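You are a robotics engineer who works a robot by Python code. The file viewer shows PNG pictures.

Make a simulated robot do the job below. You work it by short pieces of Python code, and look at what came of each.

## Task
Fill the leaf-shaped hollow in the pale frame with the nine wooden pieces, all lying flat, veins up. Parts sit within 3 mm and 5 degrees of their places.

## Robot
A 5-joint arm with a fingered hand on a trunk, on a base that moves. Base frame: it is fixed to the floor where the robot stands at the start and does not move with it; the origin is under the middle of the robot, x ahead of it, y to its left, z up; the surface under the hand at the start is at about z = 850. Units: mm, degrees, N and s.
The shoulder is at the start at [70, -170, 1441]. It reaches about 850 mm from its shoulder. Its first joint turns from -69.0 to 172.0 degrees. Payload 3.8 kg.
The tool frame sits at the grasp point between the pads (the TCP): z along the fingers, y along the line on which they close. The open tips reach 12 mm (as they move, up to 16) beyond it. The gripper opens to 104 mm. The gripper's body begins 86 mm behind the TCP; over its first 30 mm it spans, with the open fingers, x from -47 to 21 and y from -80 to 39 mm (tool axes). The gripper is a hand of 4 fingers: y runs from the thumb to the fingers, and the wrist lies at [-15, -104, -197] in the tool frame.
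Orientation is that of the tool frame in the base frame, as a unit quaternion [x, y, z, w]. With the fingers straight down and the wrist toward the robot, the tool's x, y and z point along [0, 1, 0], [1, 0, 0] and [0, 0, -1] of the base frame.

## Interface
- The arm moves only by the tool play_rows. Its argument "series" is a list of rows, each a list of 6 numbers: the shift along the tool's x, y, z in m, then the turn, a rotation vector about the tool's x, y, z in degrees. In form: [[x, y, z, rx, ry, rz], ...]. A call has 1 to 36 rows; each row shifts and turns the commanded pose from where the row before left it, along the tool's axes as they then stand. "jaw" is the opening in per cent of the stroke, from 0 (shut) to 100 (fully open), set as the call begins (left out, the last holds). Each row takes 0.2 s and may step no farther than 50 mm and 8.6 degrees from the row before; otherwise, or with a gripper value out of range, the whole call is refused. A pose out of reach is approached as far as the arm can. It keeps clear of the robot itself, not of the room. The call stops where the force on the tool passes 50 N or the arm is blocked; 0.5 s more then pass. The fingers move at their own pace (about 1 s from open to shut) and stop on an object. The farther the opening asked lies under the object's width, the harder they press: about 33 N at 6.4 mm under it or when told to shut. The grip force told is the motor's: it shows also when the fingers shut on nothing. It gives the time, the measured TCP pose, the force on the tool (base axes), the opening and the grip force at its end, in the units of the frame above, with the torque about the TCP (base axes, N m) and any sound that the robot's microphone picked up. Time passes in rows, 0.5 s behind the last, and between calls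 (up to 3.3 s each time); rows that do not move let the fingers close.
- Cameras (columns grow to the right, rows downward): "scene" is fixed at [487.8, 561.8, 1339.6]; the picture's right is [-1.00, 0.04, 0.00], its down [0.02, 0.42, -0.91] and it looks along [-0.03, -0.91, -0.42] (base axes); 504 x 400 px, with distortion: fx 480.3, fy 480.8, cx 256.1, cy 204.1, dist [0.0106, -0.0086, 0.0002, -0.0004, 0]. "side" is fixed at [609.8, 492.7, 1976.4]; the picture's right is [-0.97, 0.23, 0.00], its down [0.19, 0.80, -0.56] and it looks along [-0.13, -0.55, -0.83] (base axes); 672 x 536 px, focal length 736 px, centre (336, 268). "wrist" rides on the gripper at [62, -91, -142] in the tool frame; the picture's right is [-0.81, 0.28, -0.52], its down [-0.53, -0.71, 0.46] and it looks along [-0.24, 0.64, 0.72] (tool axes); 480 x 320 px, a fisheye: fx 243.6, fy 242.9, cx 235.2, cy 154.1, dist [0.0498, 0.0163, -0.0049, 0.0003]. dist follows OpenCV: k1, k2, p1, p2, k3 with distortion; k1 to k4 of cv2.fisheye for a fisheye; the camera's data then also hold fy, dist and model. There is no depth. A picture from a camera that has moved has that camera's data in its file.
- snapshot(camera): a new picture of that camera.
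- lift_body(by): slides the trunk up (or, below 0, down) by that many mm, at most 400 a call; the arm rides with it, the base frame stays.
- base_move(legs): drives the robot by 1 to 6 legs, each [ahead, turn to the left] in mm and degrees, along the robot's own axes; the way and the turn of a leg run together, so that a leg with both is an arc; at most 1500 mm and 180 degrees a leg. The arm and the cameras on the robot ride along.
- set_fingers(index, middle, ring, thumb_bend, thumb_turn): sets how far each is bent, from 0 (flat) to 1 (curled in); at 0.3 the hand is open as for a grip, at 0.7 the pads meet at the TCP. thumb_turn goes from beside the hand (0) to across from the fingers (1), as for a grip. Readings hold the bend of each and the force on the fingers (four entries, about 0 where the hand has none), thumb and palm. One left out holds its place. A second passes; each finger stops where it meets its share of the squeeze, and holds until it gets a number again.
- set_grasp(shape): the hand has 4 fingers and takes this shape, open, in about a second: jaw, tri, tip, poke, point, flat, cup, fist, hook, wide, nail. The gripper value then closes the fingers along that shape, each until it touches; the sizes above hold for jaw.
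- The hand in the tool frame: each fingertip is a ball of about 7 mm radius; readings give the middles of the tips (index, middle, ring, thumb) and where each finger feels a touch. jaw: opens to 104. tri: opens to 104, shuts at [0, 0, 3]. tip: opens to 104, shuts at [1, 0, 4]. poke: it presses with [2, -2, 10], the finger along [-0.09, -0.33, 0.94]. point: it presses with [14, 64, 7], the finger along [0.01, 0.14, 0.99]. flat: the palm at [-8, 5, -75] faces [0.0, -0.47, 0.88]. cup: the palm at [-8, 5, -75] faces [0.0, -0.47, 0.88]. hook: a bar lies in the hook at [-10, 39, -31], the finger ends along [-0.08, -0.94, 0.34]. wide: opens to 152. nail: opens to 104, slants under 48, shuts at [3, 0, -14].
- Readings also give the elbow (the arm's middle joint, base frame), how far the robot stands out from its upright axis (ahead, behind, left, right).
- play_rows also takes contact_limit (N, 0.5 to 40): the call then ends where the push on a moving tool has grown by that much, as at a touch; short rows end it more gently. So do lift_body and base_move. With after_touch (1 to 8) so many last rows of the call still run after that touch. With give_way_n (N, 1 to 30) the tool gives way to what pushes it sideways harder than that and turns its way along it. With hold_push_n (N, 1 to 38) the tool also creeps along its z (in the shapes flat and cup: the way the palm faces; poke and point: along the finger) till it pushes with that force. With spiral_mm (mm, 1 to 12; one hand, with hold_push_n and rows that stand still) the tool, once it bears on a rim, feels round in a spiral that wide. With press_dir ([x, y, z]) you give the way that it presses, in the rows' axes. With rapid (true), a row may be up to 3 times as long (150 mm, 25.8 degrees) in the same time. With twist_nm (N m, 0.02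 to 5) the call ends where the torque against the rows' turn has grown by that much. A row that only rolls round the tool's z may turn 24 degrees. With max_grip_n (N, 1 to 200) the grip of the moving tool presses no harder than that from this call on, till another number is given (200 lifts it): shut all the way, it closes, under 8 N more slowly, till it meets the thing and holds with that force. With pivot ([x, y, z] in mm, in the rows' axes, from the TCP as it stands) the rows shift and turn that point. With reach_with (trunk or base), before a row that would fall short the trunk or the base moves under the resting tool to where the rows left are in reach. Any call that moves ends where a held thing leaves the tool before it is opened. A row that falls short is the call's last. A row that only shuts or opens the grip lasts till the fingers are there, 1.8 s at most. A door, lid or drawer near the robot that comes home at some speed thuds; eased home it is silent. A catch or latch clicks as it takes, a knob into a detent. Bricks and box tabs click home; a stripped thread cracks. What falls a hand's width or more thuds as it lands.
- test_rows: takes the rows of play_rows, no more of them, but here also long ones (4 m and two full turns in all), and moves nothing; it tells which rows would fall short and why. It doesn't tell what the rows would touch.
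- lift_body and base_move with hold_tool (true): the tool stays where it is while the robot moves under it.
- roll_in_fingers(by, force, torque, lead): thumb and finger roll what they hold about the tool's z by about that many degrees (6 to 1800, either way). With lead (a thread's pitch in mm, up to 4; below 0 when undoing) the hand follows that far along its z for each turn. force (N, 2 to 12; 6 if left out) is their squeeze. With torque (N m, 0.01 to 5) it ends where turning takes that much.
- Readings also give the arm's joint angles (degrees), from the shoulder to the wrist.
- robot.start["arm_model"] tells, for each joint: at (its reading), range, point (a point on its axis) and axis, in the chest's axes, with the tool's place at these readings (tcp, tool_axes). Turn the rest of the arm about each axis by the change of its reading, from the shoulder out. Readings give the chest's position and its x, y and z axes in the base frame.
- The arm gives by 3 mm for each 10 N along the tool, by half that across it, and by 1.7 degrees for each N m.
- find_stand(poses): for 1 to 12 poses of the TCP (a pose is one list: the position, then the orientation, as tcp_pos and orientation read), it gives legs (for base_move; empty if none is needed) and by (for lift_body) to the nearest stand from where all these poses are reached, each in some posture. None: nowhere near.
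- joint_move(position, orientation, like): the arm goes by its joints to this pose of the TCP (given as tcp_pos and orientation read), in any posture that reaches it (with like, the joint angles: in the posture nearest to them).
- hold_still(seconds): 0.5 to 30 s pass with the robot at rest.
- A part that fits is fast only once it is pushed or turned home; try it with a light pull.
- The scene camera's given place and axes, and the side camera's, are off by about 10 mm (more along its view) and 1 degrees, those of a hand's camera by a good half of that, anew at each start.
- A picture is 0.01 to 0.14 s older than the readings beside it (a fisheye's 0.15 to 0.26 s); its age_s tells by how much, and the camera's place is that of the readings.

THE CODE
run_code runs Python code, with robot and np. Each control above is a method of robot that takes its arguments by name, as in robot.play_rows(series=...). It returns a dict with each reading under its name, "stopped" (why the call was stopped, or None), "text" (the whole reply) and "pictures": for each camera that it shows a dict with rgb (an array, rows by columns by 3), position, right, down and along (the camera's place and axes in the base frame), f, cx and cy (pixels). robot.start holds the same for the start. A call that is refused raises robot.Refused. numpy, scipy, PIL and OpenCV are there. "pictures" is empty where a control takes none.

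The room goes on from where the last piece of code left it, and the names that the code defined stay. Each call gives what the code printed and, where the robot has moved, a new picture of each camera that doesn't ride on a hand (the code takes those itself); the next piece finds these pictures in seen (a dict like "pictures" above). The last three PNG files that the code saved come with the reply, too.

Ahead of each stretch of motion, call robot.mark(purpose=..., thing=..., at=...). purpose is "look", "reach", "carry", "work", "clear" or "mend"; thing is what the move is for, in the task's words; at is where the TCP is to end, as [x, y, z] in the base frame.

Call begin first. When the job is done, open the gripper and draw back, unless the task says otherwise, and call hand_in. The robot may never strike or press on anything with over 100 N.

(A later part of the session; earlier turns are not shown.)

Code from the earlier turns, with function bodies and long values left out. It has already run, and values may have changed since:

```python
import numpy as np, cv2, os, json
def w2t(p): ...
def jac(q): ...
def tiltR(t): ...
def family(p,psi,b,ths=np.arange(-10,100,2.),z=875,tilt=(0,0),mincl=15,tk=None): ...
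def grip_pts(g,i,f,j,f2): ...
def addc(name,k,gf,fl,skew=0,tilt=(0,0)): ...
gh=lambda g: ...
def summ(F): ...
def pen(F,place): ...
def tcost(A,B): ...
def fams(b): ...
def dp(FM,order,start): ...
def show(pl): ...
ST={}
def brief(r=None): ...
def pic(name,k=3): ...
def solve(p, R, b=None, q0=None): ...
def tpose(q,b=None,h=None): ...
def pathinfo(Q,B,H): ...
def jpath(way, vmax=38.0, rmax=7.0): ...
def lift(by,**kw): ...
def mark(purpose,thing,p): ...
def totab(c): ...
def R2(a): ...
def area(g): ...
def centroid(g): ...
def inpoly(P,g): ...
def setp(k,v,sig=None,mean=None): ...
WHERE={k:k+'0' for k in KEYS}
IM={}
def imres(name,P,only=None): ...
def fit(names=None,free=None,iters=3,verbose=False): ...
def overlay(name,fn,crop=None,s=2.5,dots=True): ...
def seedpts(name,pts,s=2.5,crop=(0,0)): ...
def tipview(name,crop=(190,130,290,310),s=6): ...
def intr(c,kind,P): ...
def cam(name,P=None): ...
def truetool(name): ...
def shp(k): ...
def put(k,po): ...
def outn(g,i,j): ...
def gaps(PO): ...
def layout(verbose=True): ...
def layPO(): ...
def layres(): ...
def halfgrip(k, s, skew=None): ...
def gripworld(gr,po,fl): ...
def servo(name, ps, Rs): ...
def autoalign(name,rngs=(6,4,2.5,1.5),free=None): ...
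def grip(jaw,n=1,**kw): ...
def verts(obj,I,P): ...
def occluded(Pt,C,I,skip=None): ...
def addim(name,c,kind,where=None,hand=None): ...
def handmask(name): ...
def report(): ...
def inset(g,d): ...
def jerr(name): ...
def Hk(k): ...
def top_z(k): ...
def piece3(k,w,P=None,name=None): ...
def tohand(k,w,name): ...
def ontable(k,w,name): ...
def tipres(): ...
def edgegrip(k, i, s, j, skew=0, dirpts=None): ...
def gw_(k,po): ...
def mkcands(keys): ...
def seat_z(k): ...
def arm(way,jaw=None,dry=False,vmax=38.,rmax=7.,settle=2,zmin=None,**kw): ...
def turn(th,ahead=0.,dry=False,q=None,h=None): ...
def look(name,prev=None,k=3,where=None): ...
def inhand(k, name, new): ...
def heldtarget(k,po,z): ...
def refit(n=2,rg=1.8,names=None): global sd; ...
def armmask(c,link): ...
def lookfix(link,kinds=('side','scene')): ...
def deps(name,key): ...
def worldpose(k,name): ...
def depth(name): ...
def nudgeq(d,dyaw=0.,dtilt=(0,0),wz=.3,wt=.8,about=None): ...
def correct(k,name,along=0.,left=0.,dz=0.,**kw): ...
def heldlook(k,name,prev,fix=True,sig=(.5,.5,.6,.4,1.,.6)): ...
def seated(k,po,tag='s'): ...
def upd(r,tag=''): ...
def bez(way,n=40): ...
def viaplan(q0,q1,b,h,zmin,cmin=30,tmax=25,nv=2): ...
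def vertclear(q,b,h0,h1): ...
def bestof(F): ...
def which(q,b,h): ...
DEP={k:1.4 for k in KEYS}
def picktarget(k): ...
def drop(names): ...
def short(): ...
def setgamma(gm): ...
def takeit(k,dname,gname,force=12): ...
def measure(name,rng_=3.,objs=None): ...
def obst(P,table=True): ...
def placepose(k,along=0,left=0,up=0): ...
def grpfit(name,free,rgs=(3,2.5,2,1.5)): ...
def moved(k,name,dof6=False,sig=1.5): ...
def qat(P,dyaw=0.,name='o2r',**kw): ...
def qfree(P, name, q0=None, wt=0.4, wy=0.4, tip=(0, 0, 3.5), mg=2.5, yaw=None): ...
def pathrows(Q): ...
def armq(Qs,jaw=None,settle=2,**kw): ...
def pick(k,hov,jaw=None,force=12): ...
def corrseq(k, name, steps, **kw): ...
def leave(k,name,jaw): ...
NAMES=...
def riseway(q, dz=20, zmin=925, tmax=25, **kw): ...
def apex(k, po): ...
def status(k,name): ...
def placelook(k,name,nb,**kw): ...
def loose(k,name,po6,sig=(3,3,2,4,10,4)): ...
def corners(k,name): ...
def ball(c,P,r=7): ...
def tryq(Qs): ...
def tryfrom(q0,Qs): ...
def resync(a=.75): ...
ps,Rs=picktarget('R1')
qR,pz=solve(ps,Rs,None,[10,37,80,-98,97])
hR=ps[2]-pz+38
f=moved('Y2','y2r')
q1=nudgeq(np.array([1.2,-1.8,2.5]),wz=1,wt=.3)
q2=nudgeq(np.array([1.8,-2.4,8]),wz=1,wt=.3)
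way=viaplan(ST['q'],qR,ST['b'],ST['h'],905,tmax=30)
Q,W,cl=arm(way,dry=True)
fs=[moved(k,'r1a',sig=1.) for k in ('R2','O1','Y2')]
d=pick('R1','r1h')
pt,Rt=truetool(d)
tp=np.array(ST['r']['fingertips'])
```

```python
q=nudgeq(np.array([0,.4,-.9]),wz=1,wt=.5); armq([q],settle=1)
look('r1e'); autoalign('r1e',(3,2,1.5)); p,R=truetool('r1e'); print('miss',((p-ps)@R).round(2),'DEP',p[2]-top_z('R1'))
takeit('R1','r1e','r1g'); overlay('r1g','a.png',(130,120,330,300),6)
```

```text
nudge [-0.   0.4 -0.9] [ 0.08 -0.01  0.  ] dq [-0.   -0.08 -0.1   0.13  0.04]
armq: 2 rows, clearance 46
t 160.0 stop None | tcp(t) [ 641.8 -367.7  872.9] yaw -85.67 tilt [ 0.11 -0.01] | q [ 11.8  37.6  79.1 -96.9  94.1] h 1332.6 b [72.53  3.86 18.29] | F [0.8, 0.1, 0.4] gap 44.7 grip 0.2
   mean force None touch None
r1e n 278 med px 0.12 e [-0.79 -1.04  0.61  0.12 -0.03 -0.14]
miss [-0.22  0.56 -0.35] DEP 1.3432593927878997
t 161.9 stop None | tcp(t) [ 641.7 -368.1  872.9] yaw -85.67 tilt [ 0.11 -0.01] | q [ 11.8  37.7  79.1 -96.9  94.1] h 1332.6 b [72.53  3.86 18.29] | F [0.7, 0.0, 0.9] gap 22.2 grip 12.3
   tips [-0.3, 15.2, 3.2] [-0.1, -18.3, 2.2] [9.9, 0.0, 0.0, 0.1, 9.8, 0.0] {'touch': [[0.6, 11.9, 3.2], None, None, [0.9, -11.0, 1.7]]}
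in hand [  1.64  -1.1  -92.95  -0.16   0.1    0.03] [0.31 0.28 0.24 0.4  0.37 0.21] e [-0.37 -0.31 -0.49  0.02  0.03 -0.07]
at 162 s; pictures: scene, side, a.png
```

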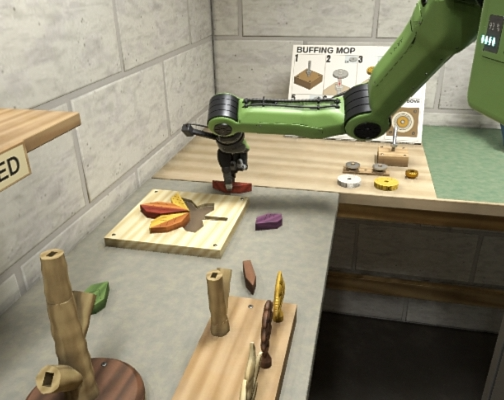

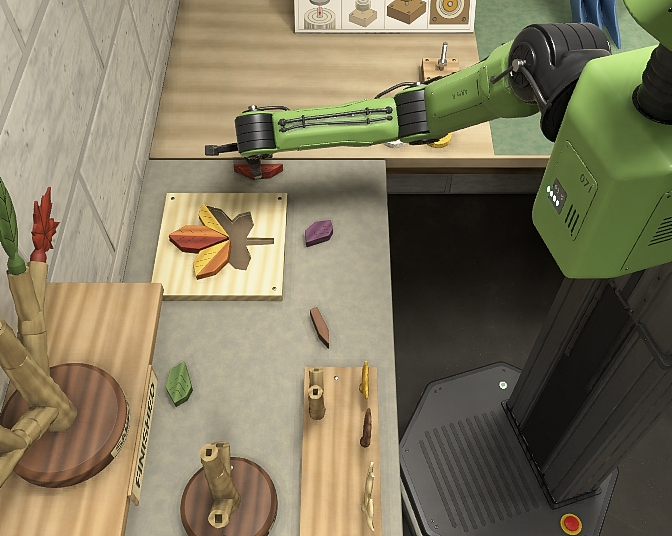

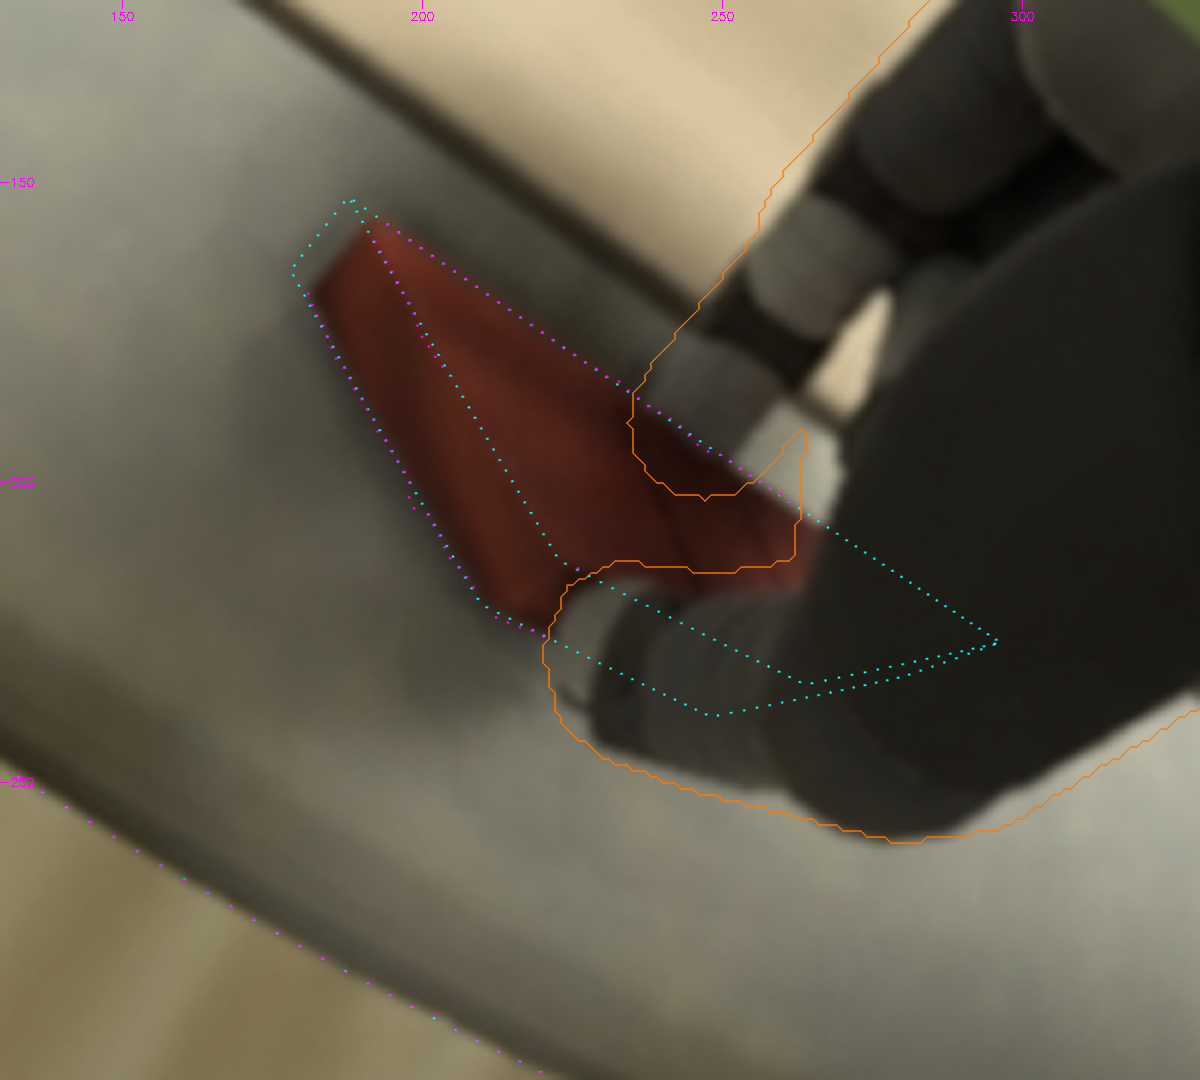

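```python
resync()
pp,Rp=placepose('R1',along=-.5,left=-1.0,up=0); qP,pz=solve(pp,Rp,None,[-45,127,92,13,111]); print(pp,qP,'trunk at seat',pp[2]-pz)
Qs=riseway(qP,dz=24,zmin=935,tmax=28); cl,W,tl=pathinfo(Qs,ST['b'],ST['h']); print(np.c_[W,tl,cl].round(0)[::2]); print(tryq(Qs))
mark('carry',NAMES['R1'],pp)
armq(Qs,settle=1); print(ST['qm']-ST['q']); heldlook('R1','r1c',None,fix=False)
po,zb_=worldpose('R1','r1c'); p,R=truetool('r1c'); print(p,zb_,w2t(ST['p']))
overlay('r1c','a.png',(90,100,330,300),5)
```

```text
resync [ 11.83  37.72  79.19 -97.02  94.06]
[ 698.41 -237.39  884.5 ] [-47.18 122.41  91.44  12.47 107.13] trunk at seat 1179.9551714078525
nudge [ 0.  0. 24.] [-1.18  0.22 -0.  ] dq [ 0.33  1.27  3.61 -4.19 -0.77]
  via: clear 68 z 895..1037 tilt 27 length 233 (direct 201) rows 22
  rise way 23 rows, clear 51 [[642.0, -368.0, 878.0], [642.0, -368.0, 895.0], [652.0, -370.0, 907.0], [661.0, -371.0, 919.0], [669.0, -370.0, 932.0]] [ 698. -237. 1037.]
[[ 642. -368.  878.    0.   51.]
 [ 652. -370.  907.    5.   79.]
 [ 669. -370.  932.   14.  103.]
 [ 682. -365.  957.   21.  125.]
 [ 691. -354.  978.   25.  144.]
 [ 696. -340.  992.   27.  140.]
 [ 697. -326. 1001.   26.  131.]
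 [ 697. -311. 1006.   23.  124.]
 [ 696. -296. 1011.   18.  116.]
 [ 697. -278. 1020.   11.  109.]
 [ 698. -253. 1031.    4.  103.]
 [ 698. -237. 1037.    0.  101.]]
every row is in reach
armq: 24 rows, clearance 44
t 167.0 stop None | tcp(t) [ 700.  -236.8 1038.9] yaw 37.87 tilt [0.54 0.2 ] | q [-47.4 123.   91.1  12.9 107.9] h 1332.6 b [72.52  3.88 18.29] | F [-0.7, 0.1, -0.4] gap 21.5 grip 11.6
   mean force None touch [[0.3, 12.1, 3.4], None, None, [-0.2, -12.1, 2.3]]
[-0.22  0.59 -0.34  0.43  0.77]
r1c n 462 med px 0.12 e [-0.86 -1.08  0.21 -0.09 -0.4  -0.13]
in hand [  2.04  -1.65 -92.83   0.    -0.48  -0.  ] sd [0.26 0.2  0.35 0.33 0.5  0.47]
R1 off place: along 1.01 left -0.29 turn -0.23 | underside over rim [146.6 147.  147.1 146.9]
   wall {1: [0.4, 0.5], 2: [0.0, -0.5]} neighbours {('Y2', 'R1'): [1.1, 2.1]}
   apex 1.1
[ 699.32 -237.88 1038.73] [146.62 147.02 147.07 146.87] [ 699.98 -236.83 1038.9 ]
at 167 s; pictures: scene, side, a.png
```

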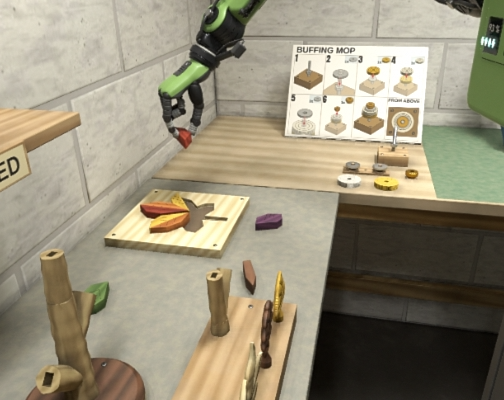

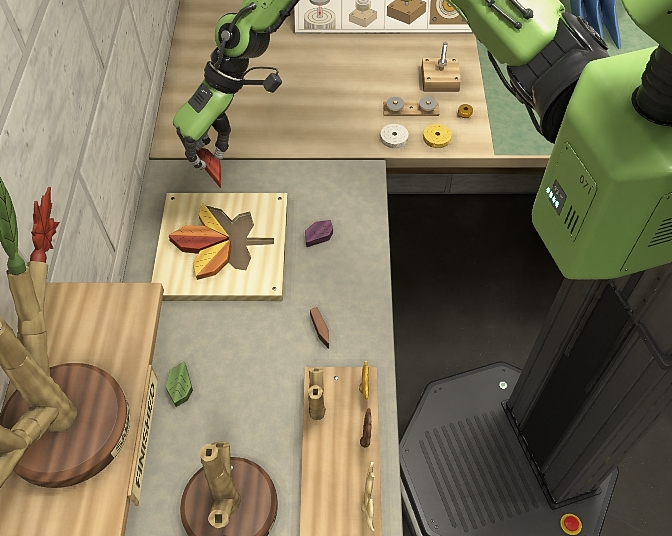

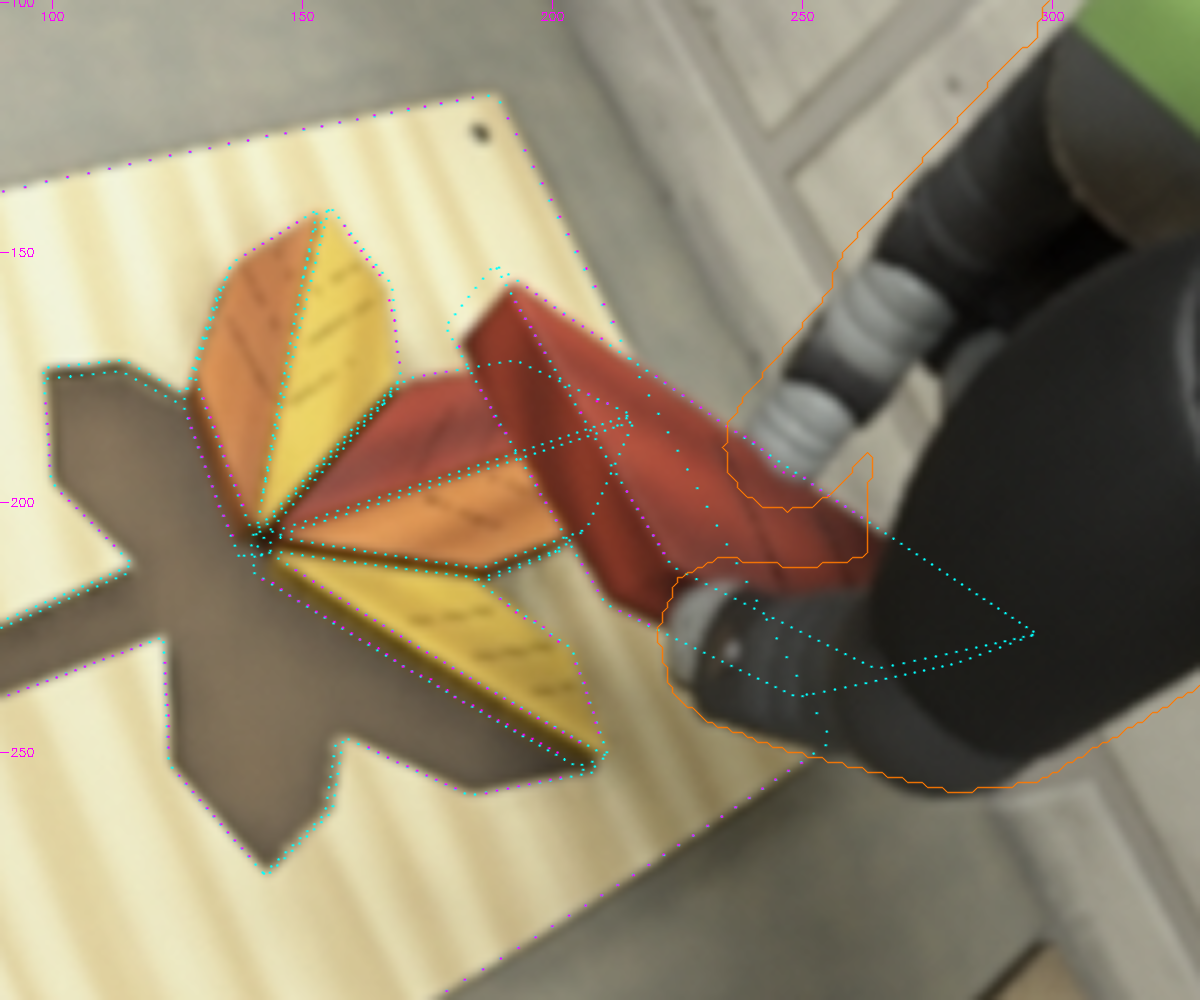

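```python
def still(s=.5): r=upd(robot.hold_still(seconds=s),'still'); brief(); return r
lift(-131); still(); placelook('R1','r1p1',['Y2','O1'])
overlay('r1p1','a.png',(90,100,330,300),5); overlay('r1p1_side','b.png',(150,170,290,290),8); overlay('r1p1_scene','c.png',(120,160,240,250),9); corners('R1','r1p1')
```

```text
t 169.1 stop None | tcp(t) [ 700.3 -237.1  908.5] yaw 38.03 tilt [ 0.1  -0.06] | q [-47.2 122.8  91.1  12.8 107.5] h 1201.6 b [72.5   3.85 18.29] | F [0.6, -0.1, 0.4] gap 21.5 grip 12.3
t 169.6 stop None | tcp(t) [ 700.1 -237.4  908. ] yaw 38.03 tilt [ 0.1  -0.06] | q [-47.2 122.7  91.2  12.8 107.5] h 1201.6 b [72.5   3.81 18.29] | F [-0.8, -0.1, 0.5] gap 21.5 grip 11.7
r1p1 n 523 med px 0.12 e [-0.61 -0.73 -0.25 -0.17 -0.14 -0.07]
in hand [  1.74  -2.03 -92.17   0.45   0.43   0.43] sd [0.14 0.19 0.23 0.19 0.44 0.3 ]
R1 off place: along 1.18 left 0.69 turn 0.66 | underside over rim [16.8 16.5 16.4 16.4]
   wall {1: [1.2, 1.8], 2: [0.9, 0.9]} neighbours {('Y2', 'R1'): [1.0, 0.3]}
   apex -0.2
--
Y2 off place: along -0.40 left -0.35 turn -0.03 | underside over rim [-7.5 -7.5 -7.5 -7.5]
   wall {1: [1.2, 1.2], 2: [1.2, 1.4]} neighbours {('O1', 'Y2'): [3.9, 3.0]}
   apex 1.9
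O1 off place: along 0.98 left 1.19 turn -1.00 | underside over rim [-7.5 -7.5 -7.5 -7.5]
   wall {1: [2.5, 1.9], 2: [0.9, 0.2]} neighbours {('O1', 'R2'): [0.6, 1.3], ('O1', 'Y2'): [3.9, 3.0]}
   apex 1.2
R1 off place: along 1.18 left 0.70 turn 0.66 | underside over rim [16.8 16.5 16.4 16.5]
   wall {1: [1.2, 1.9], 2: [0.9, 0.9]} neighbours {('Y2', 'R1'): [0.8, -0.3]}
   apex -0.2
R1 top (along,left,z) [[1.1, -0.0, 37.0], [1.4, 0.5, 36.7], [1.4, 0.9, 36.7], [1.1, 1.2, 36.7]] 
   bottom [[1.1, 0.1, 16.8], [1.3, 0.6, 16.5], [1.3, 1.0, 16.4], [1.0, 1.3, 16.5]]
at 170 s; pictures: scene, side, a.png, b.png, c.png
```

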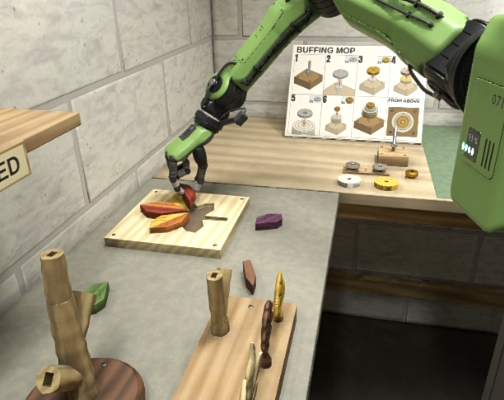

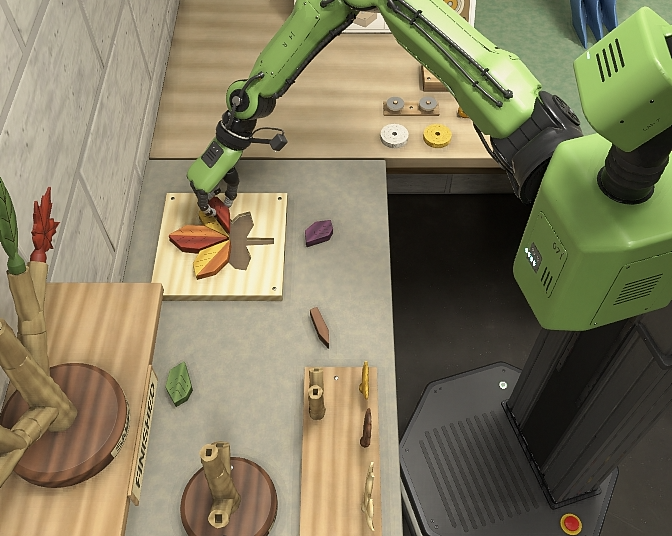

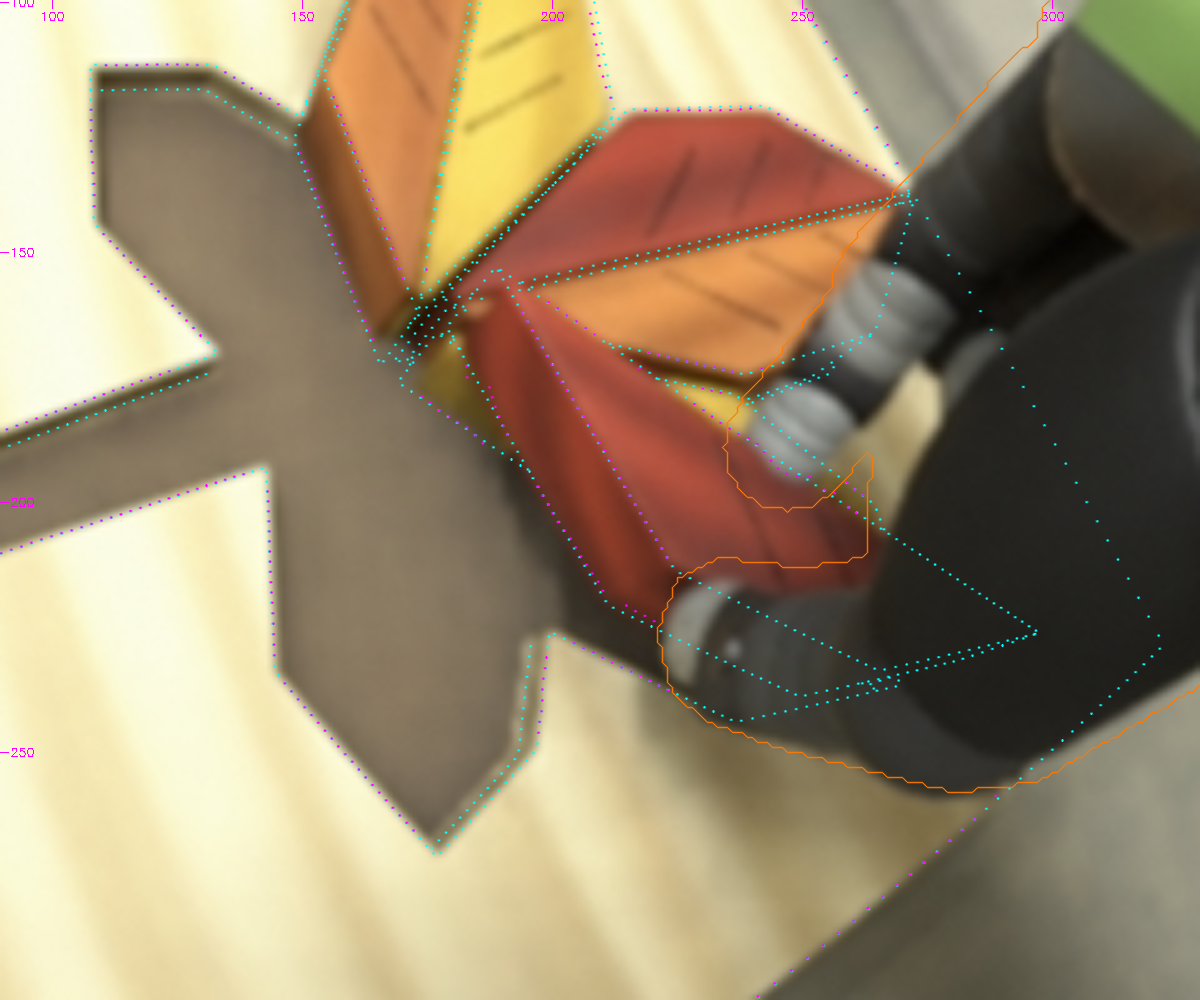

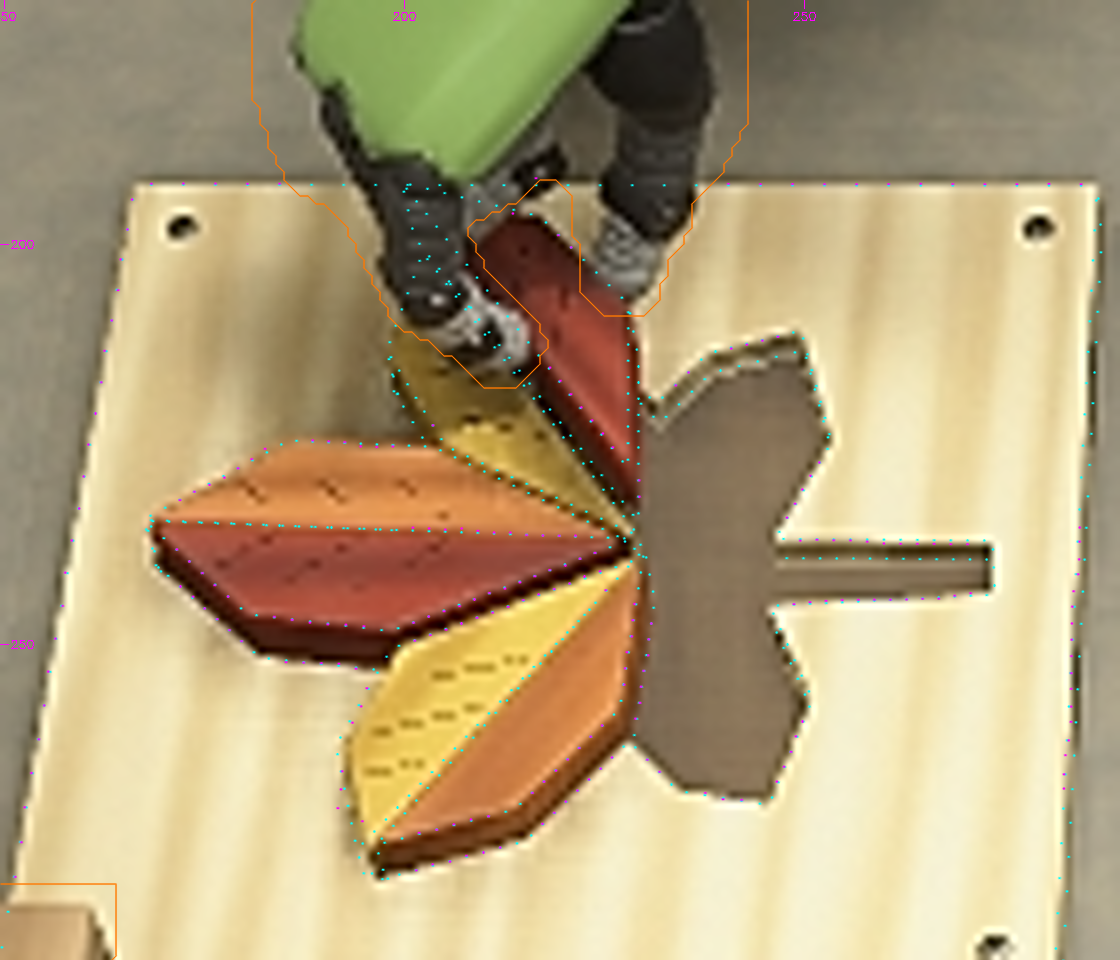

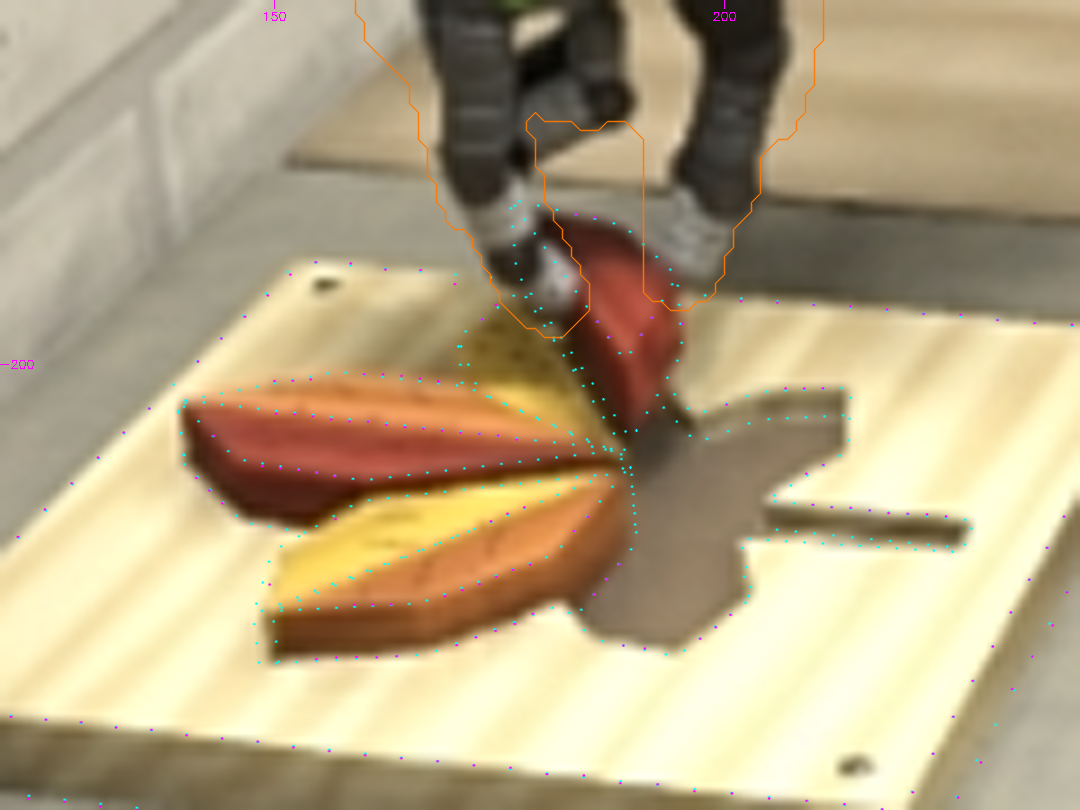

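```python
q=correct('R1','r1p1',along=-.6,left=-.7,dz=-.5,wz=.3); dzq=tpose(q)[0][2]-tpose(ST['q'])[0][2]
armq([q],settle=0)
lift(-11.8-dzq,contact_limit=2.5); print(ST['r']['touch'],ST['r']['finger forces'])
placelook('R1','r1p2',['Y2'])
overlay('r1p2','a.png',(90,100,330,300),5); overlay('r1p2_side','b.png',(150,170,290,290),8); overlay('r1p2_scene','c.png',(120,160,240,250),9); corners('R1','r1p2')
```

```text
nudge [-2.15  0.49 -0.66] [ 0.76  0.01 -0.63] dq [ 0.35 -0.76  0.52 -0.37  0.21]
armq: 1 rows, clearance 78
t 170.0 stop None | tcp(t) [ 697.2 -237.4  906.6] yaw 37.46 tilt [-0.    0.41] | q [-47.1 122.2  91.6  12.4 107.7] h 1201.6 b [72.5   3.76 18.29] | F [0.7, 0.9, -1.1] gap 21.5 grip 12.0
   mean force None touch [[0.1, 12.3, 3.4], None, None, [-0.2, -12.7, 2.7]]
t 171.4 stop None | tcp(t) [ 697.7 -236.2  895.6] yaw 37.46 tilt [-0.    0.41] | q [-47.1 122.3  91.7  12.3 107.8] h 1190.6 b [72.49  3.79 18.29] | F [1.3, 0.9, -0.4] gap 21.5 grip 11.8
[[0.3, 11.7, 3.1], None, None, [-0.3, -12.0, 2.1]] [9.7, 0.1, 0.0, 0.0, 9.6, 0.0]
r1p2 n 542 med px 0.11 e [-0.56 -0.8   0.38 -0.16 -0.21 -0.1 ]
in hand [  2.05  -2.04 -91.93   0.12   0.4    0.62] sd [0.14 0.21 0.23 0.19 0.46 0.3 ]
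R1 off place: along -0.81 left -0.44 turn 0.39 | underside over rim [5.6 4.9 4.4 4.1]
   wall {1: [0.3, 0.8], 2: [1.2, 1.1]} neighbours {('Y2', 'R1'): [1.7, 1.0]}
   apex 2.2
--
Y2 off place: along 0.06 left -0.24 turn -0.34 | underside over rim [-7.5 -7.5 -7.5 -7.5]
   wall {1: [1.1, 1.2], 2: [0.9, 1.2]} neighbours {('O1', 'Y2'): [3.7, 3.1]}
   apex 1.5
R1 off place: along -0.75 left -0.42 turn 0.41 | underside over rim [5.6 4.8 4.4 4.2]
   wall {1: [0.3, 0.8], 2: [1.1, 1.0]} neighbours {('Y2', 'R1'): [2.1, 0.9]}
   apex 2.1
R1 top (along,left,z) [[-0.6, -0.9, 25.8], [-0.4, -0.6, 25.0], [-0.5, -0.4, 24.6], [-0.6, -0.2, 24.4]] 
   bottom [[-0.9, -0.8, 5.6], [-0.7, -0.5, 4.8], [-0.7, -0.2, 4.4], [-0.9, -0.0, 4.2]]
at 171 s; pictures: scene, side, a.png, b.png, c.png
```

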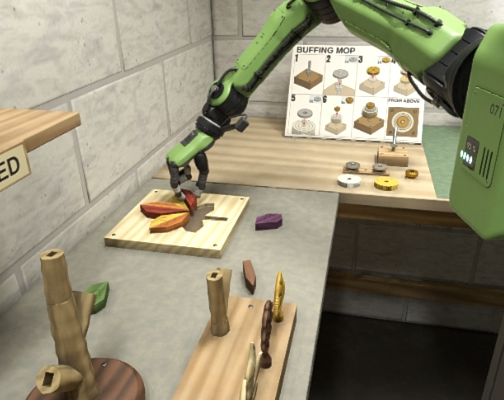

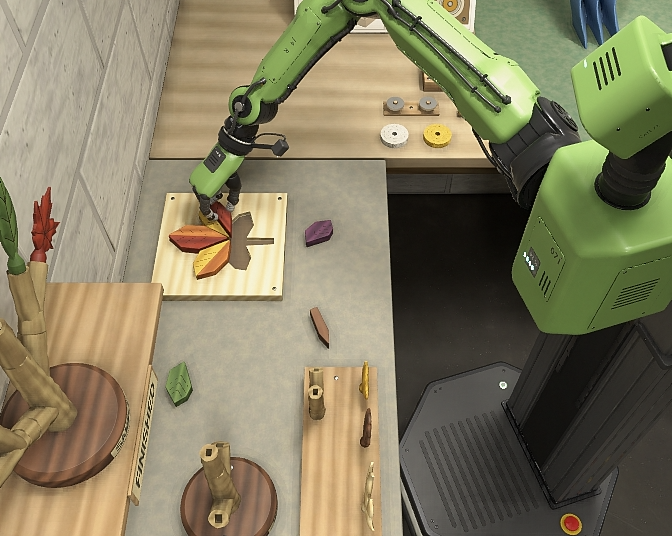

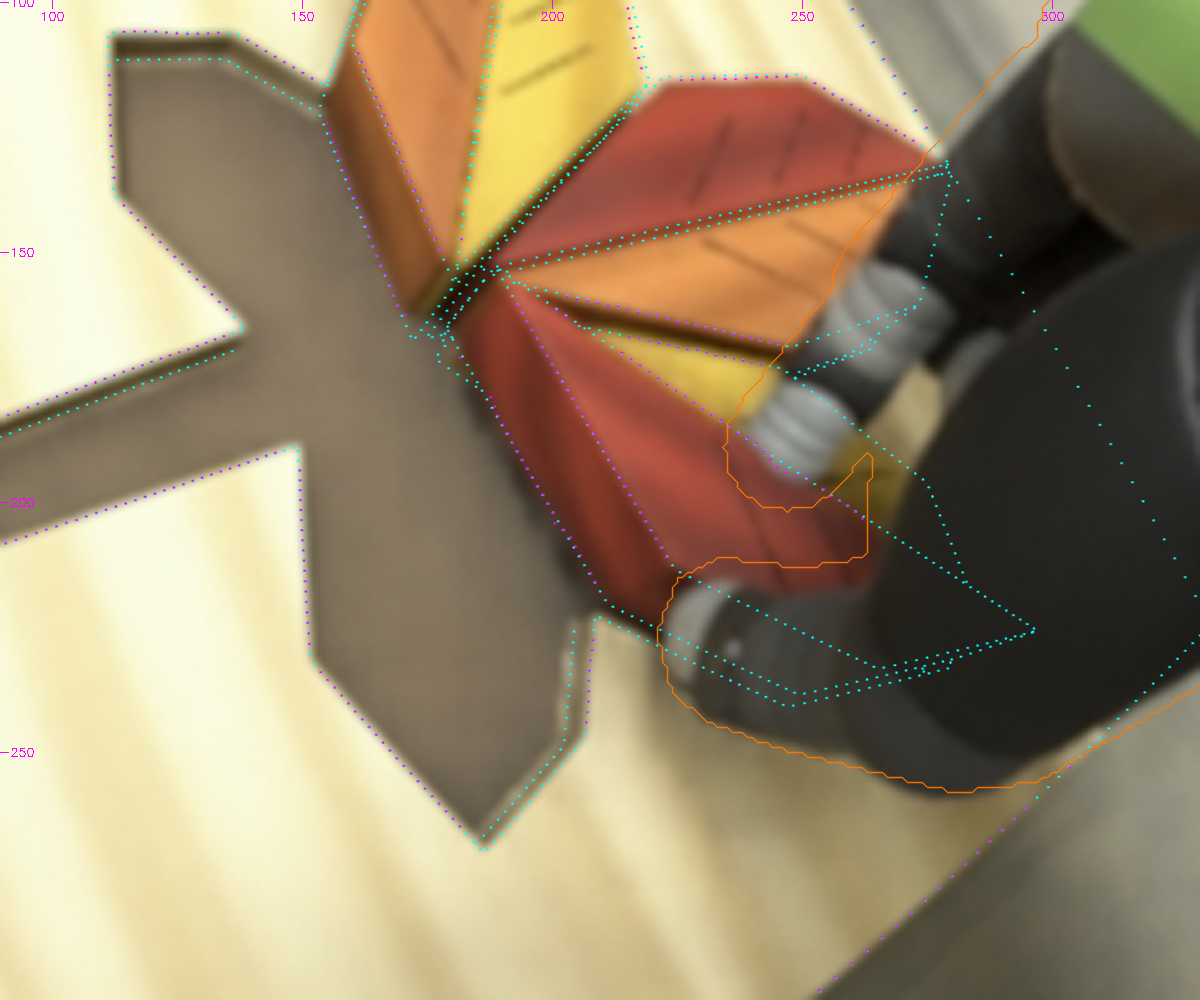

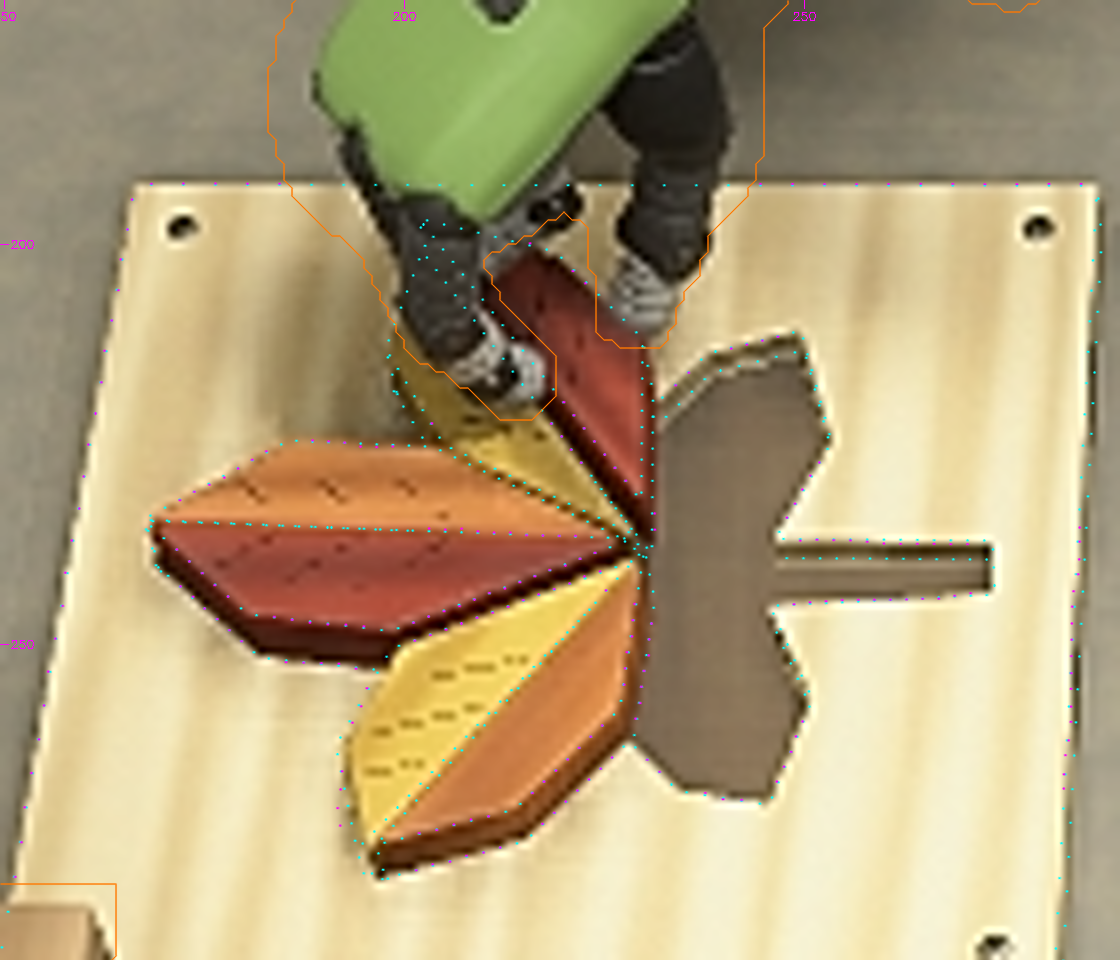

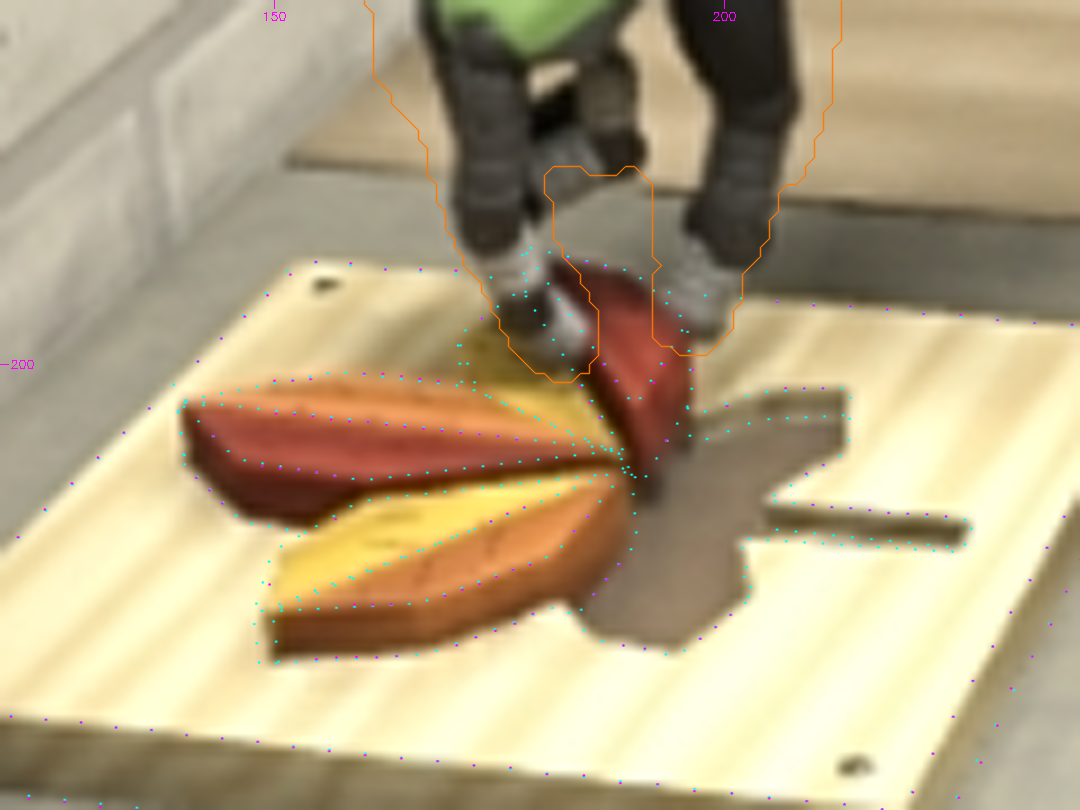

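```python
Qs=corrseq('R1','r1p2',[(-.6,.4,-.4),(-.5,1.15,-1.1)])
r=armq(np.array(Qs),settle=2,contact_limit=2.5); print(r['finger forces'])
placelook('R1','r1p3',['Y2'])
overlay('r1p3','a.png',(90,100,330,300),5); overlay('r1p3_side','b.png',(150,170,290,290),8); corners('R1','r1p3')
```

```text
nudge [ 0.76  0.42 -0.4 ] [-0.17  0.   -0.41] dq [-0.17  0.29  0.1  -0.5   0.5 ]
nudge [ 1.42  0.88 -1.09] [-0.6   0.02 -0.43] dq [-0.45  0.76  0.12 -0.85  0.71]
armq: 4 rows, clearance 66
t 172.3 stop None | tcp(t) [ 698.8 -234.   894. ] yaw 36.95 tilt [0.13 0.19] | q [-47.2 122.8  91.8  11.6 108.5] h 1190.6 b [72.53  3.83 18.29] | F [1.0, 0.9, 1.1] gap 21.5 grip 12.3
   mean force [-0.02, -0.28, 0.89] touch [[0.6, 13.2, 5.1], None, None, [0.5, -11.8, 1.4]]
[11.4, 0.1, 0.0, 0.0, 10.0, 0.1]
r1p3 n 547 med px 0.12 e [ 0.28 -0.9   0.41 -0.05 -0.21 -0.03]
in hand [  1.69  -2.06 -91.66   0.5    0.72   0.68] sd [0.14 0.23 0.26 0.19 0.51 0.32]
R1 off place: along -1.17 left 1.47 turn 0.18 | underside over rim [3.6 2.9 2.5 2.5]
   wall {1: [2.3, 2.7], 2: [2.8, 2.6]} neighbours {('Y2', 'R1'): [0.0, -0.8]}
   apex 1.2
--
Y2 off place: along 0.08 left -0.22 turn -0.48 | underside over rim [-7.5 -7.5 -7.5 -7.5]
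   wall {1: [1.0, 1.3], 2: [0.9, 1.3]} neighbours {('O1', 'Y2'): [3.5, 3.1]}
   apex 1.4
R1 off place: along -1.22 left 1.45 turn 0.20 | underside over rim [3.7 2.9 2.5 2.4]
   wall {1: [2.3, 2.6], 2: [2.9, 2.6]} neighbours {('Y2', 'R1'): [0.2, -0.9]}
   apex 1.2
R1 top (along,left,z) [[-1.1, 1.1, 24.0], [-1.0, 1.2, 23.1], [-1.0, 1.3, 22.7], [-1.1, 1.4, 22.6]] 
   bottom [[-1.3, 1.3, 3.7], [-1.2, 1.5, 2.9], [-1.2, 1.6, 2.5], [-1.3, 1.7, 2.4]]
at 172 s; pictures: scene, side, a.png, b.png
```

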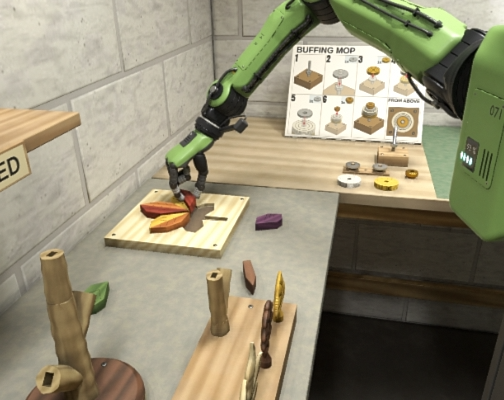

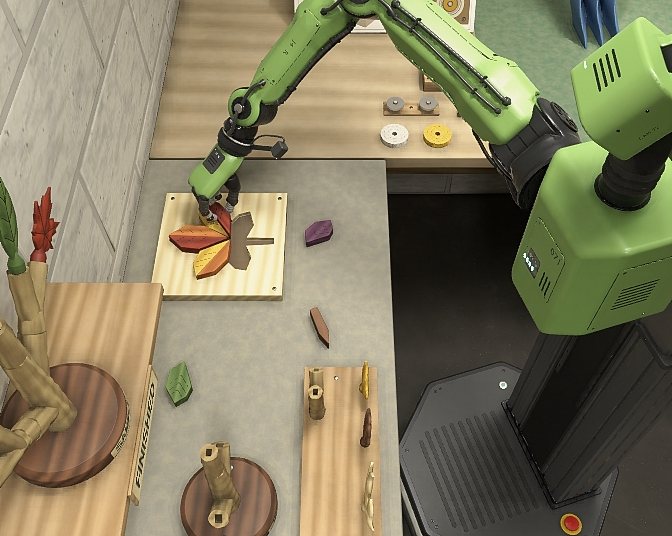

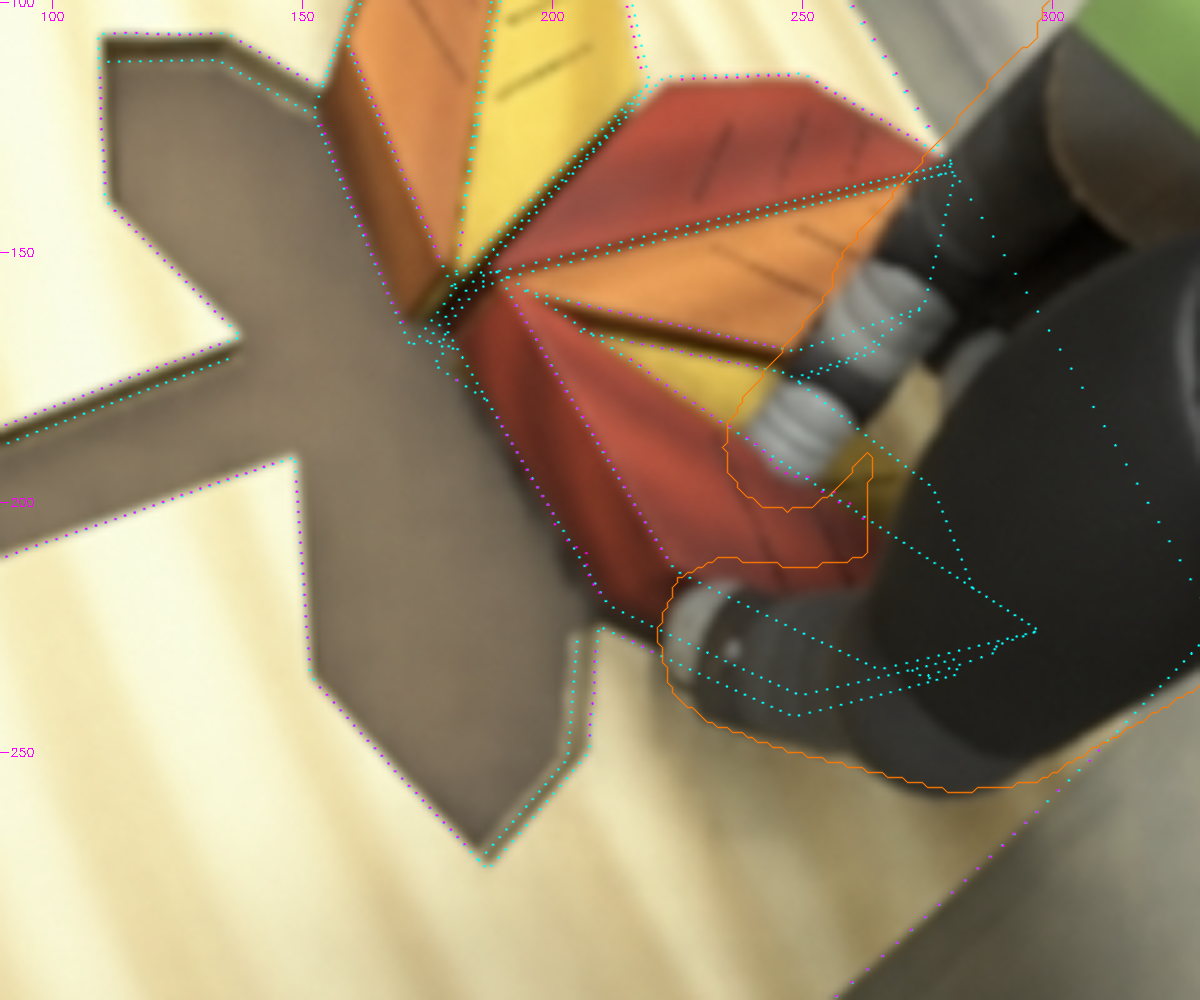

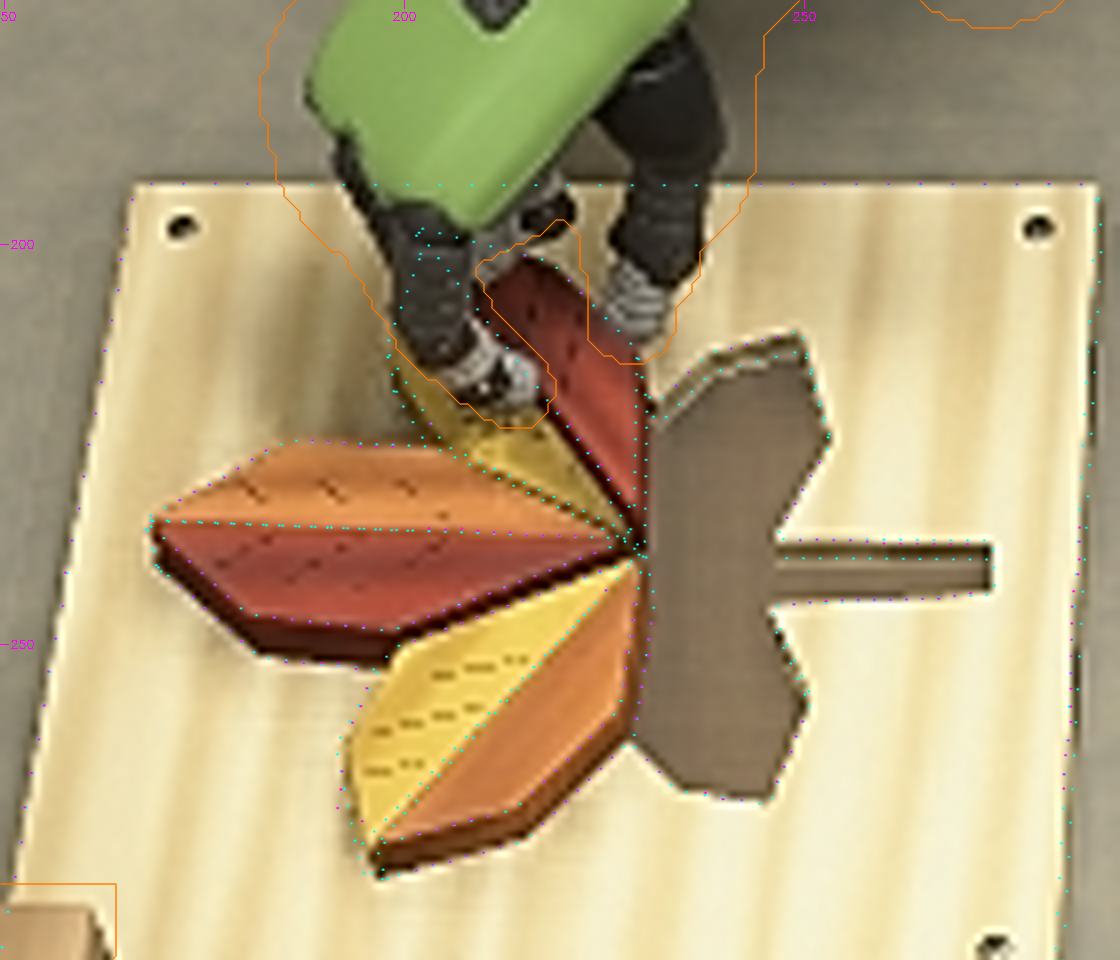

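```python
q=correct('R1','r1p3',along=-.2,left=1.0,dz=.3,wz=1)
r=armq(np.array([q]),settle=2); print(r['finger forces'])
placelook('R1','r1p4',['Y2']); corners('R1','r1p4')
overlay('r1p4','a.png',(90,100,330,300),5)
```

```text
nudge [ 0.22 -1.14  0.3 ] [ 0.22 -0.01 -0.19] dq [ 0.1  -0.26 -0.17  0.2   0.02]
armq: 3 rows, clearance 66
t 173.0 stop None | tcp(t) [ 698.8 -236.4  894.4] yaw 36.95 tilt [0.22 0.13] | q [-47.4 122.8  91.7  11.6 108.4] h 1190.6 b [72.58  3.83 18.29] | F [-0.8, -0.1, -0.9] gap 21.5 grip 11.9
   mean force [0.04, 0.24, -0.53] touch [[-0.2, 12.4, 4.0], None, None, [-0.1, -12.4, 2.1]]
[9.7, 0.1, 0.0, 0.1, 9.8, 0.0]
r1p4 n 546 med px 0.11 e [ 0.01 -0.14  0.59 -0.16 -0.21 -0.02]
in hand [  1.68  -1.98 -91.74   0.61   0.72   0.74] sd [0.14 0.22 0.24 0.19 0.47 0.3 ]
R1 off place: along -0.02 left 0.88 turn 0.06 | underside over rim [4.6 3.9 3.6 3.5]
   wall {1: [1.6, 1.9], 2: [1.6, 1.3]} neighbours {('Y2', 'R1'): [0.7, -0.2]}
   apex 0.8
--
Y2 off place: along 0.28 left -0.12 turn -0.52 | underside over rim [-7.5 -7.5 -7.5 -7.5]
   wall {1: [0.9, 1.2], 2: [0.7, 1.1]} neighbours {('O1', 'Y2'): [3.5, 3.1]}
   apex 1.3
R1 off place: along -0.02 left 0.88 turn 0.06 | underside over rim [4.6 3.9 3.6 3.5]
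   wall {1: [1.6, 1.9], 2: [1.6, 1.3]} neighbours {('Y2', 'R1'): [0.8, -0.2]}
   apex 0.8
R1 top (along,left,z) [[0.1, 0.7, 24.8], [0.1, 0.7, 24.2], [0.1, 0.8, 23.8], [0.1, 0.8, 23.8]] 
   bottom [[-0.1, 0.9, 4.6], [-0.1, 0.9, 3.9], [-0.1, 1.0, 3.6], [-0.1, 1.0, 3.5]]
at 173 s; pictures: scene, side, a.png
```

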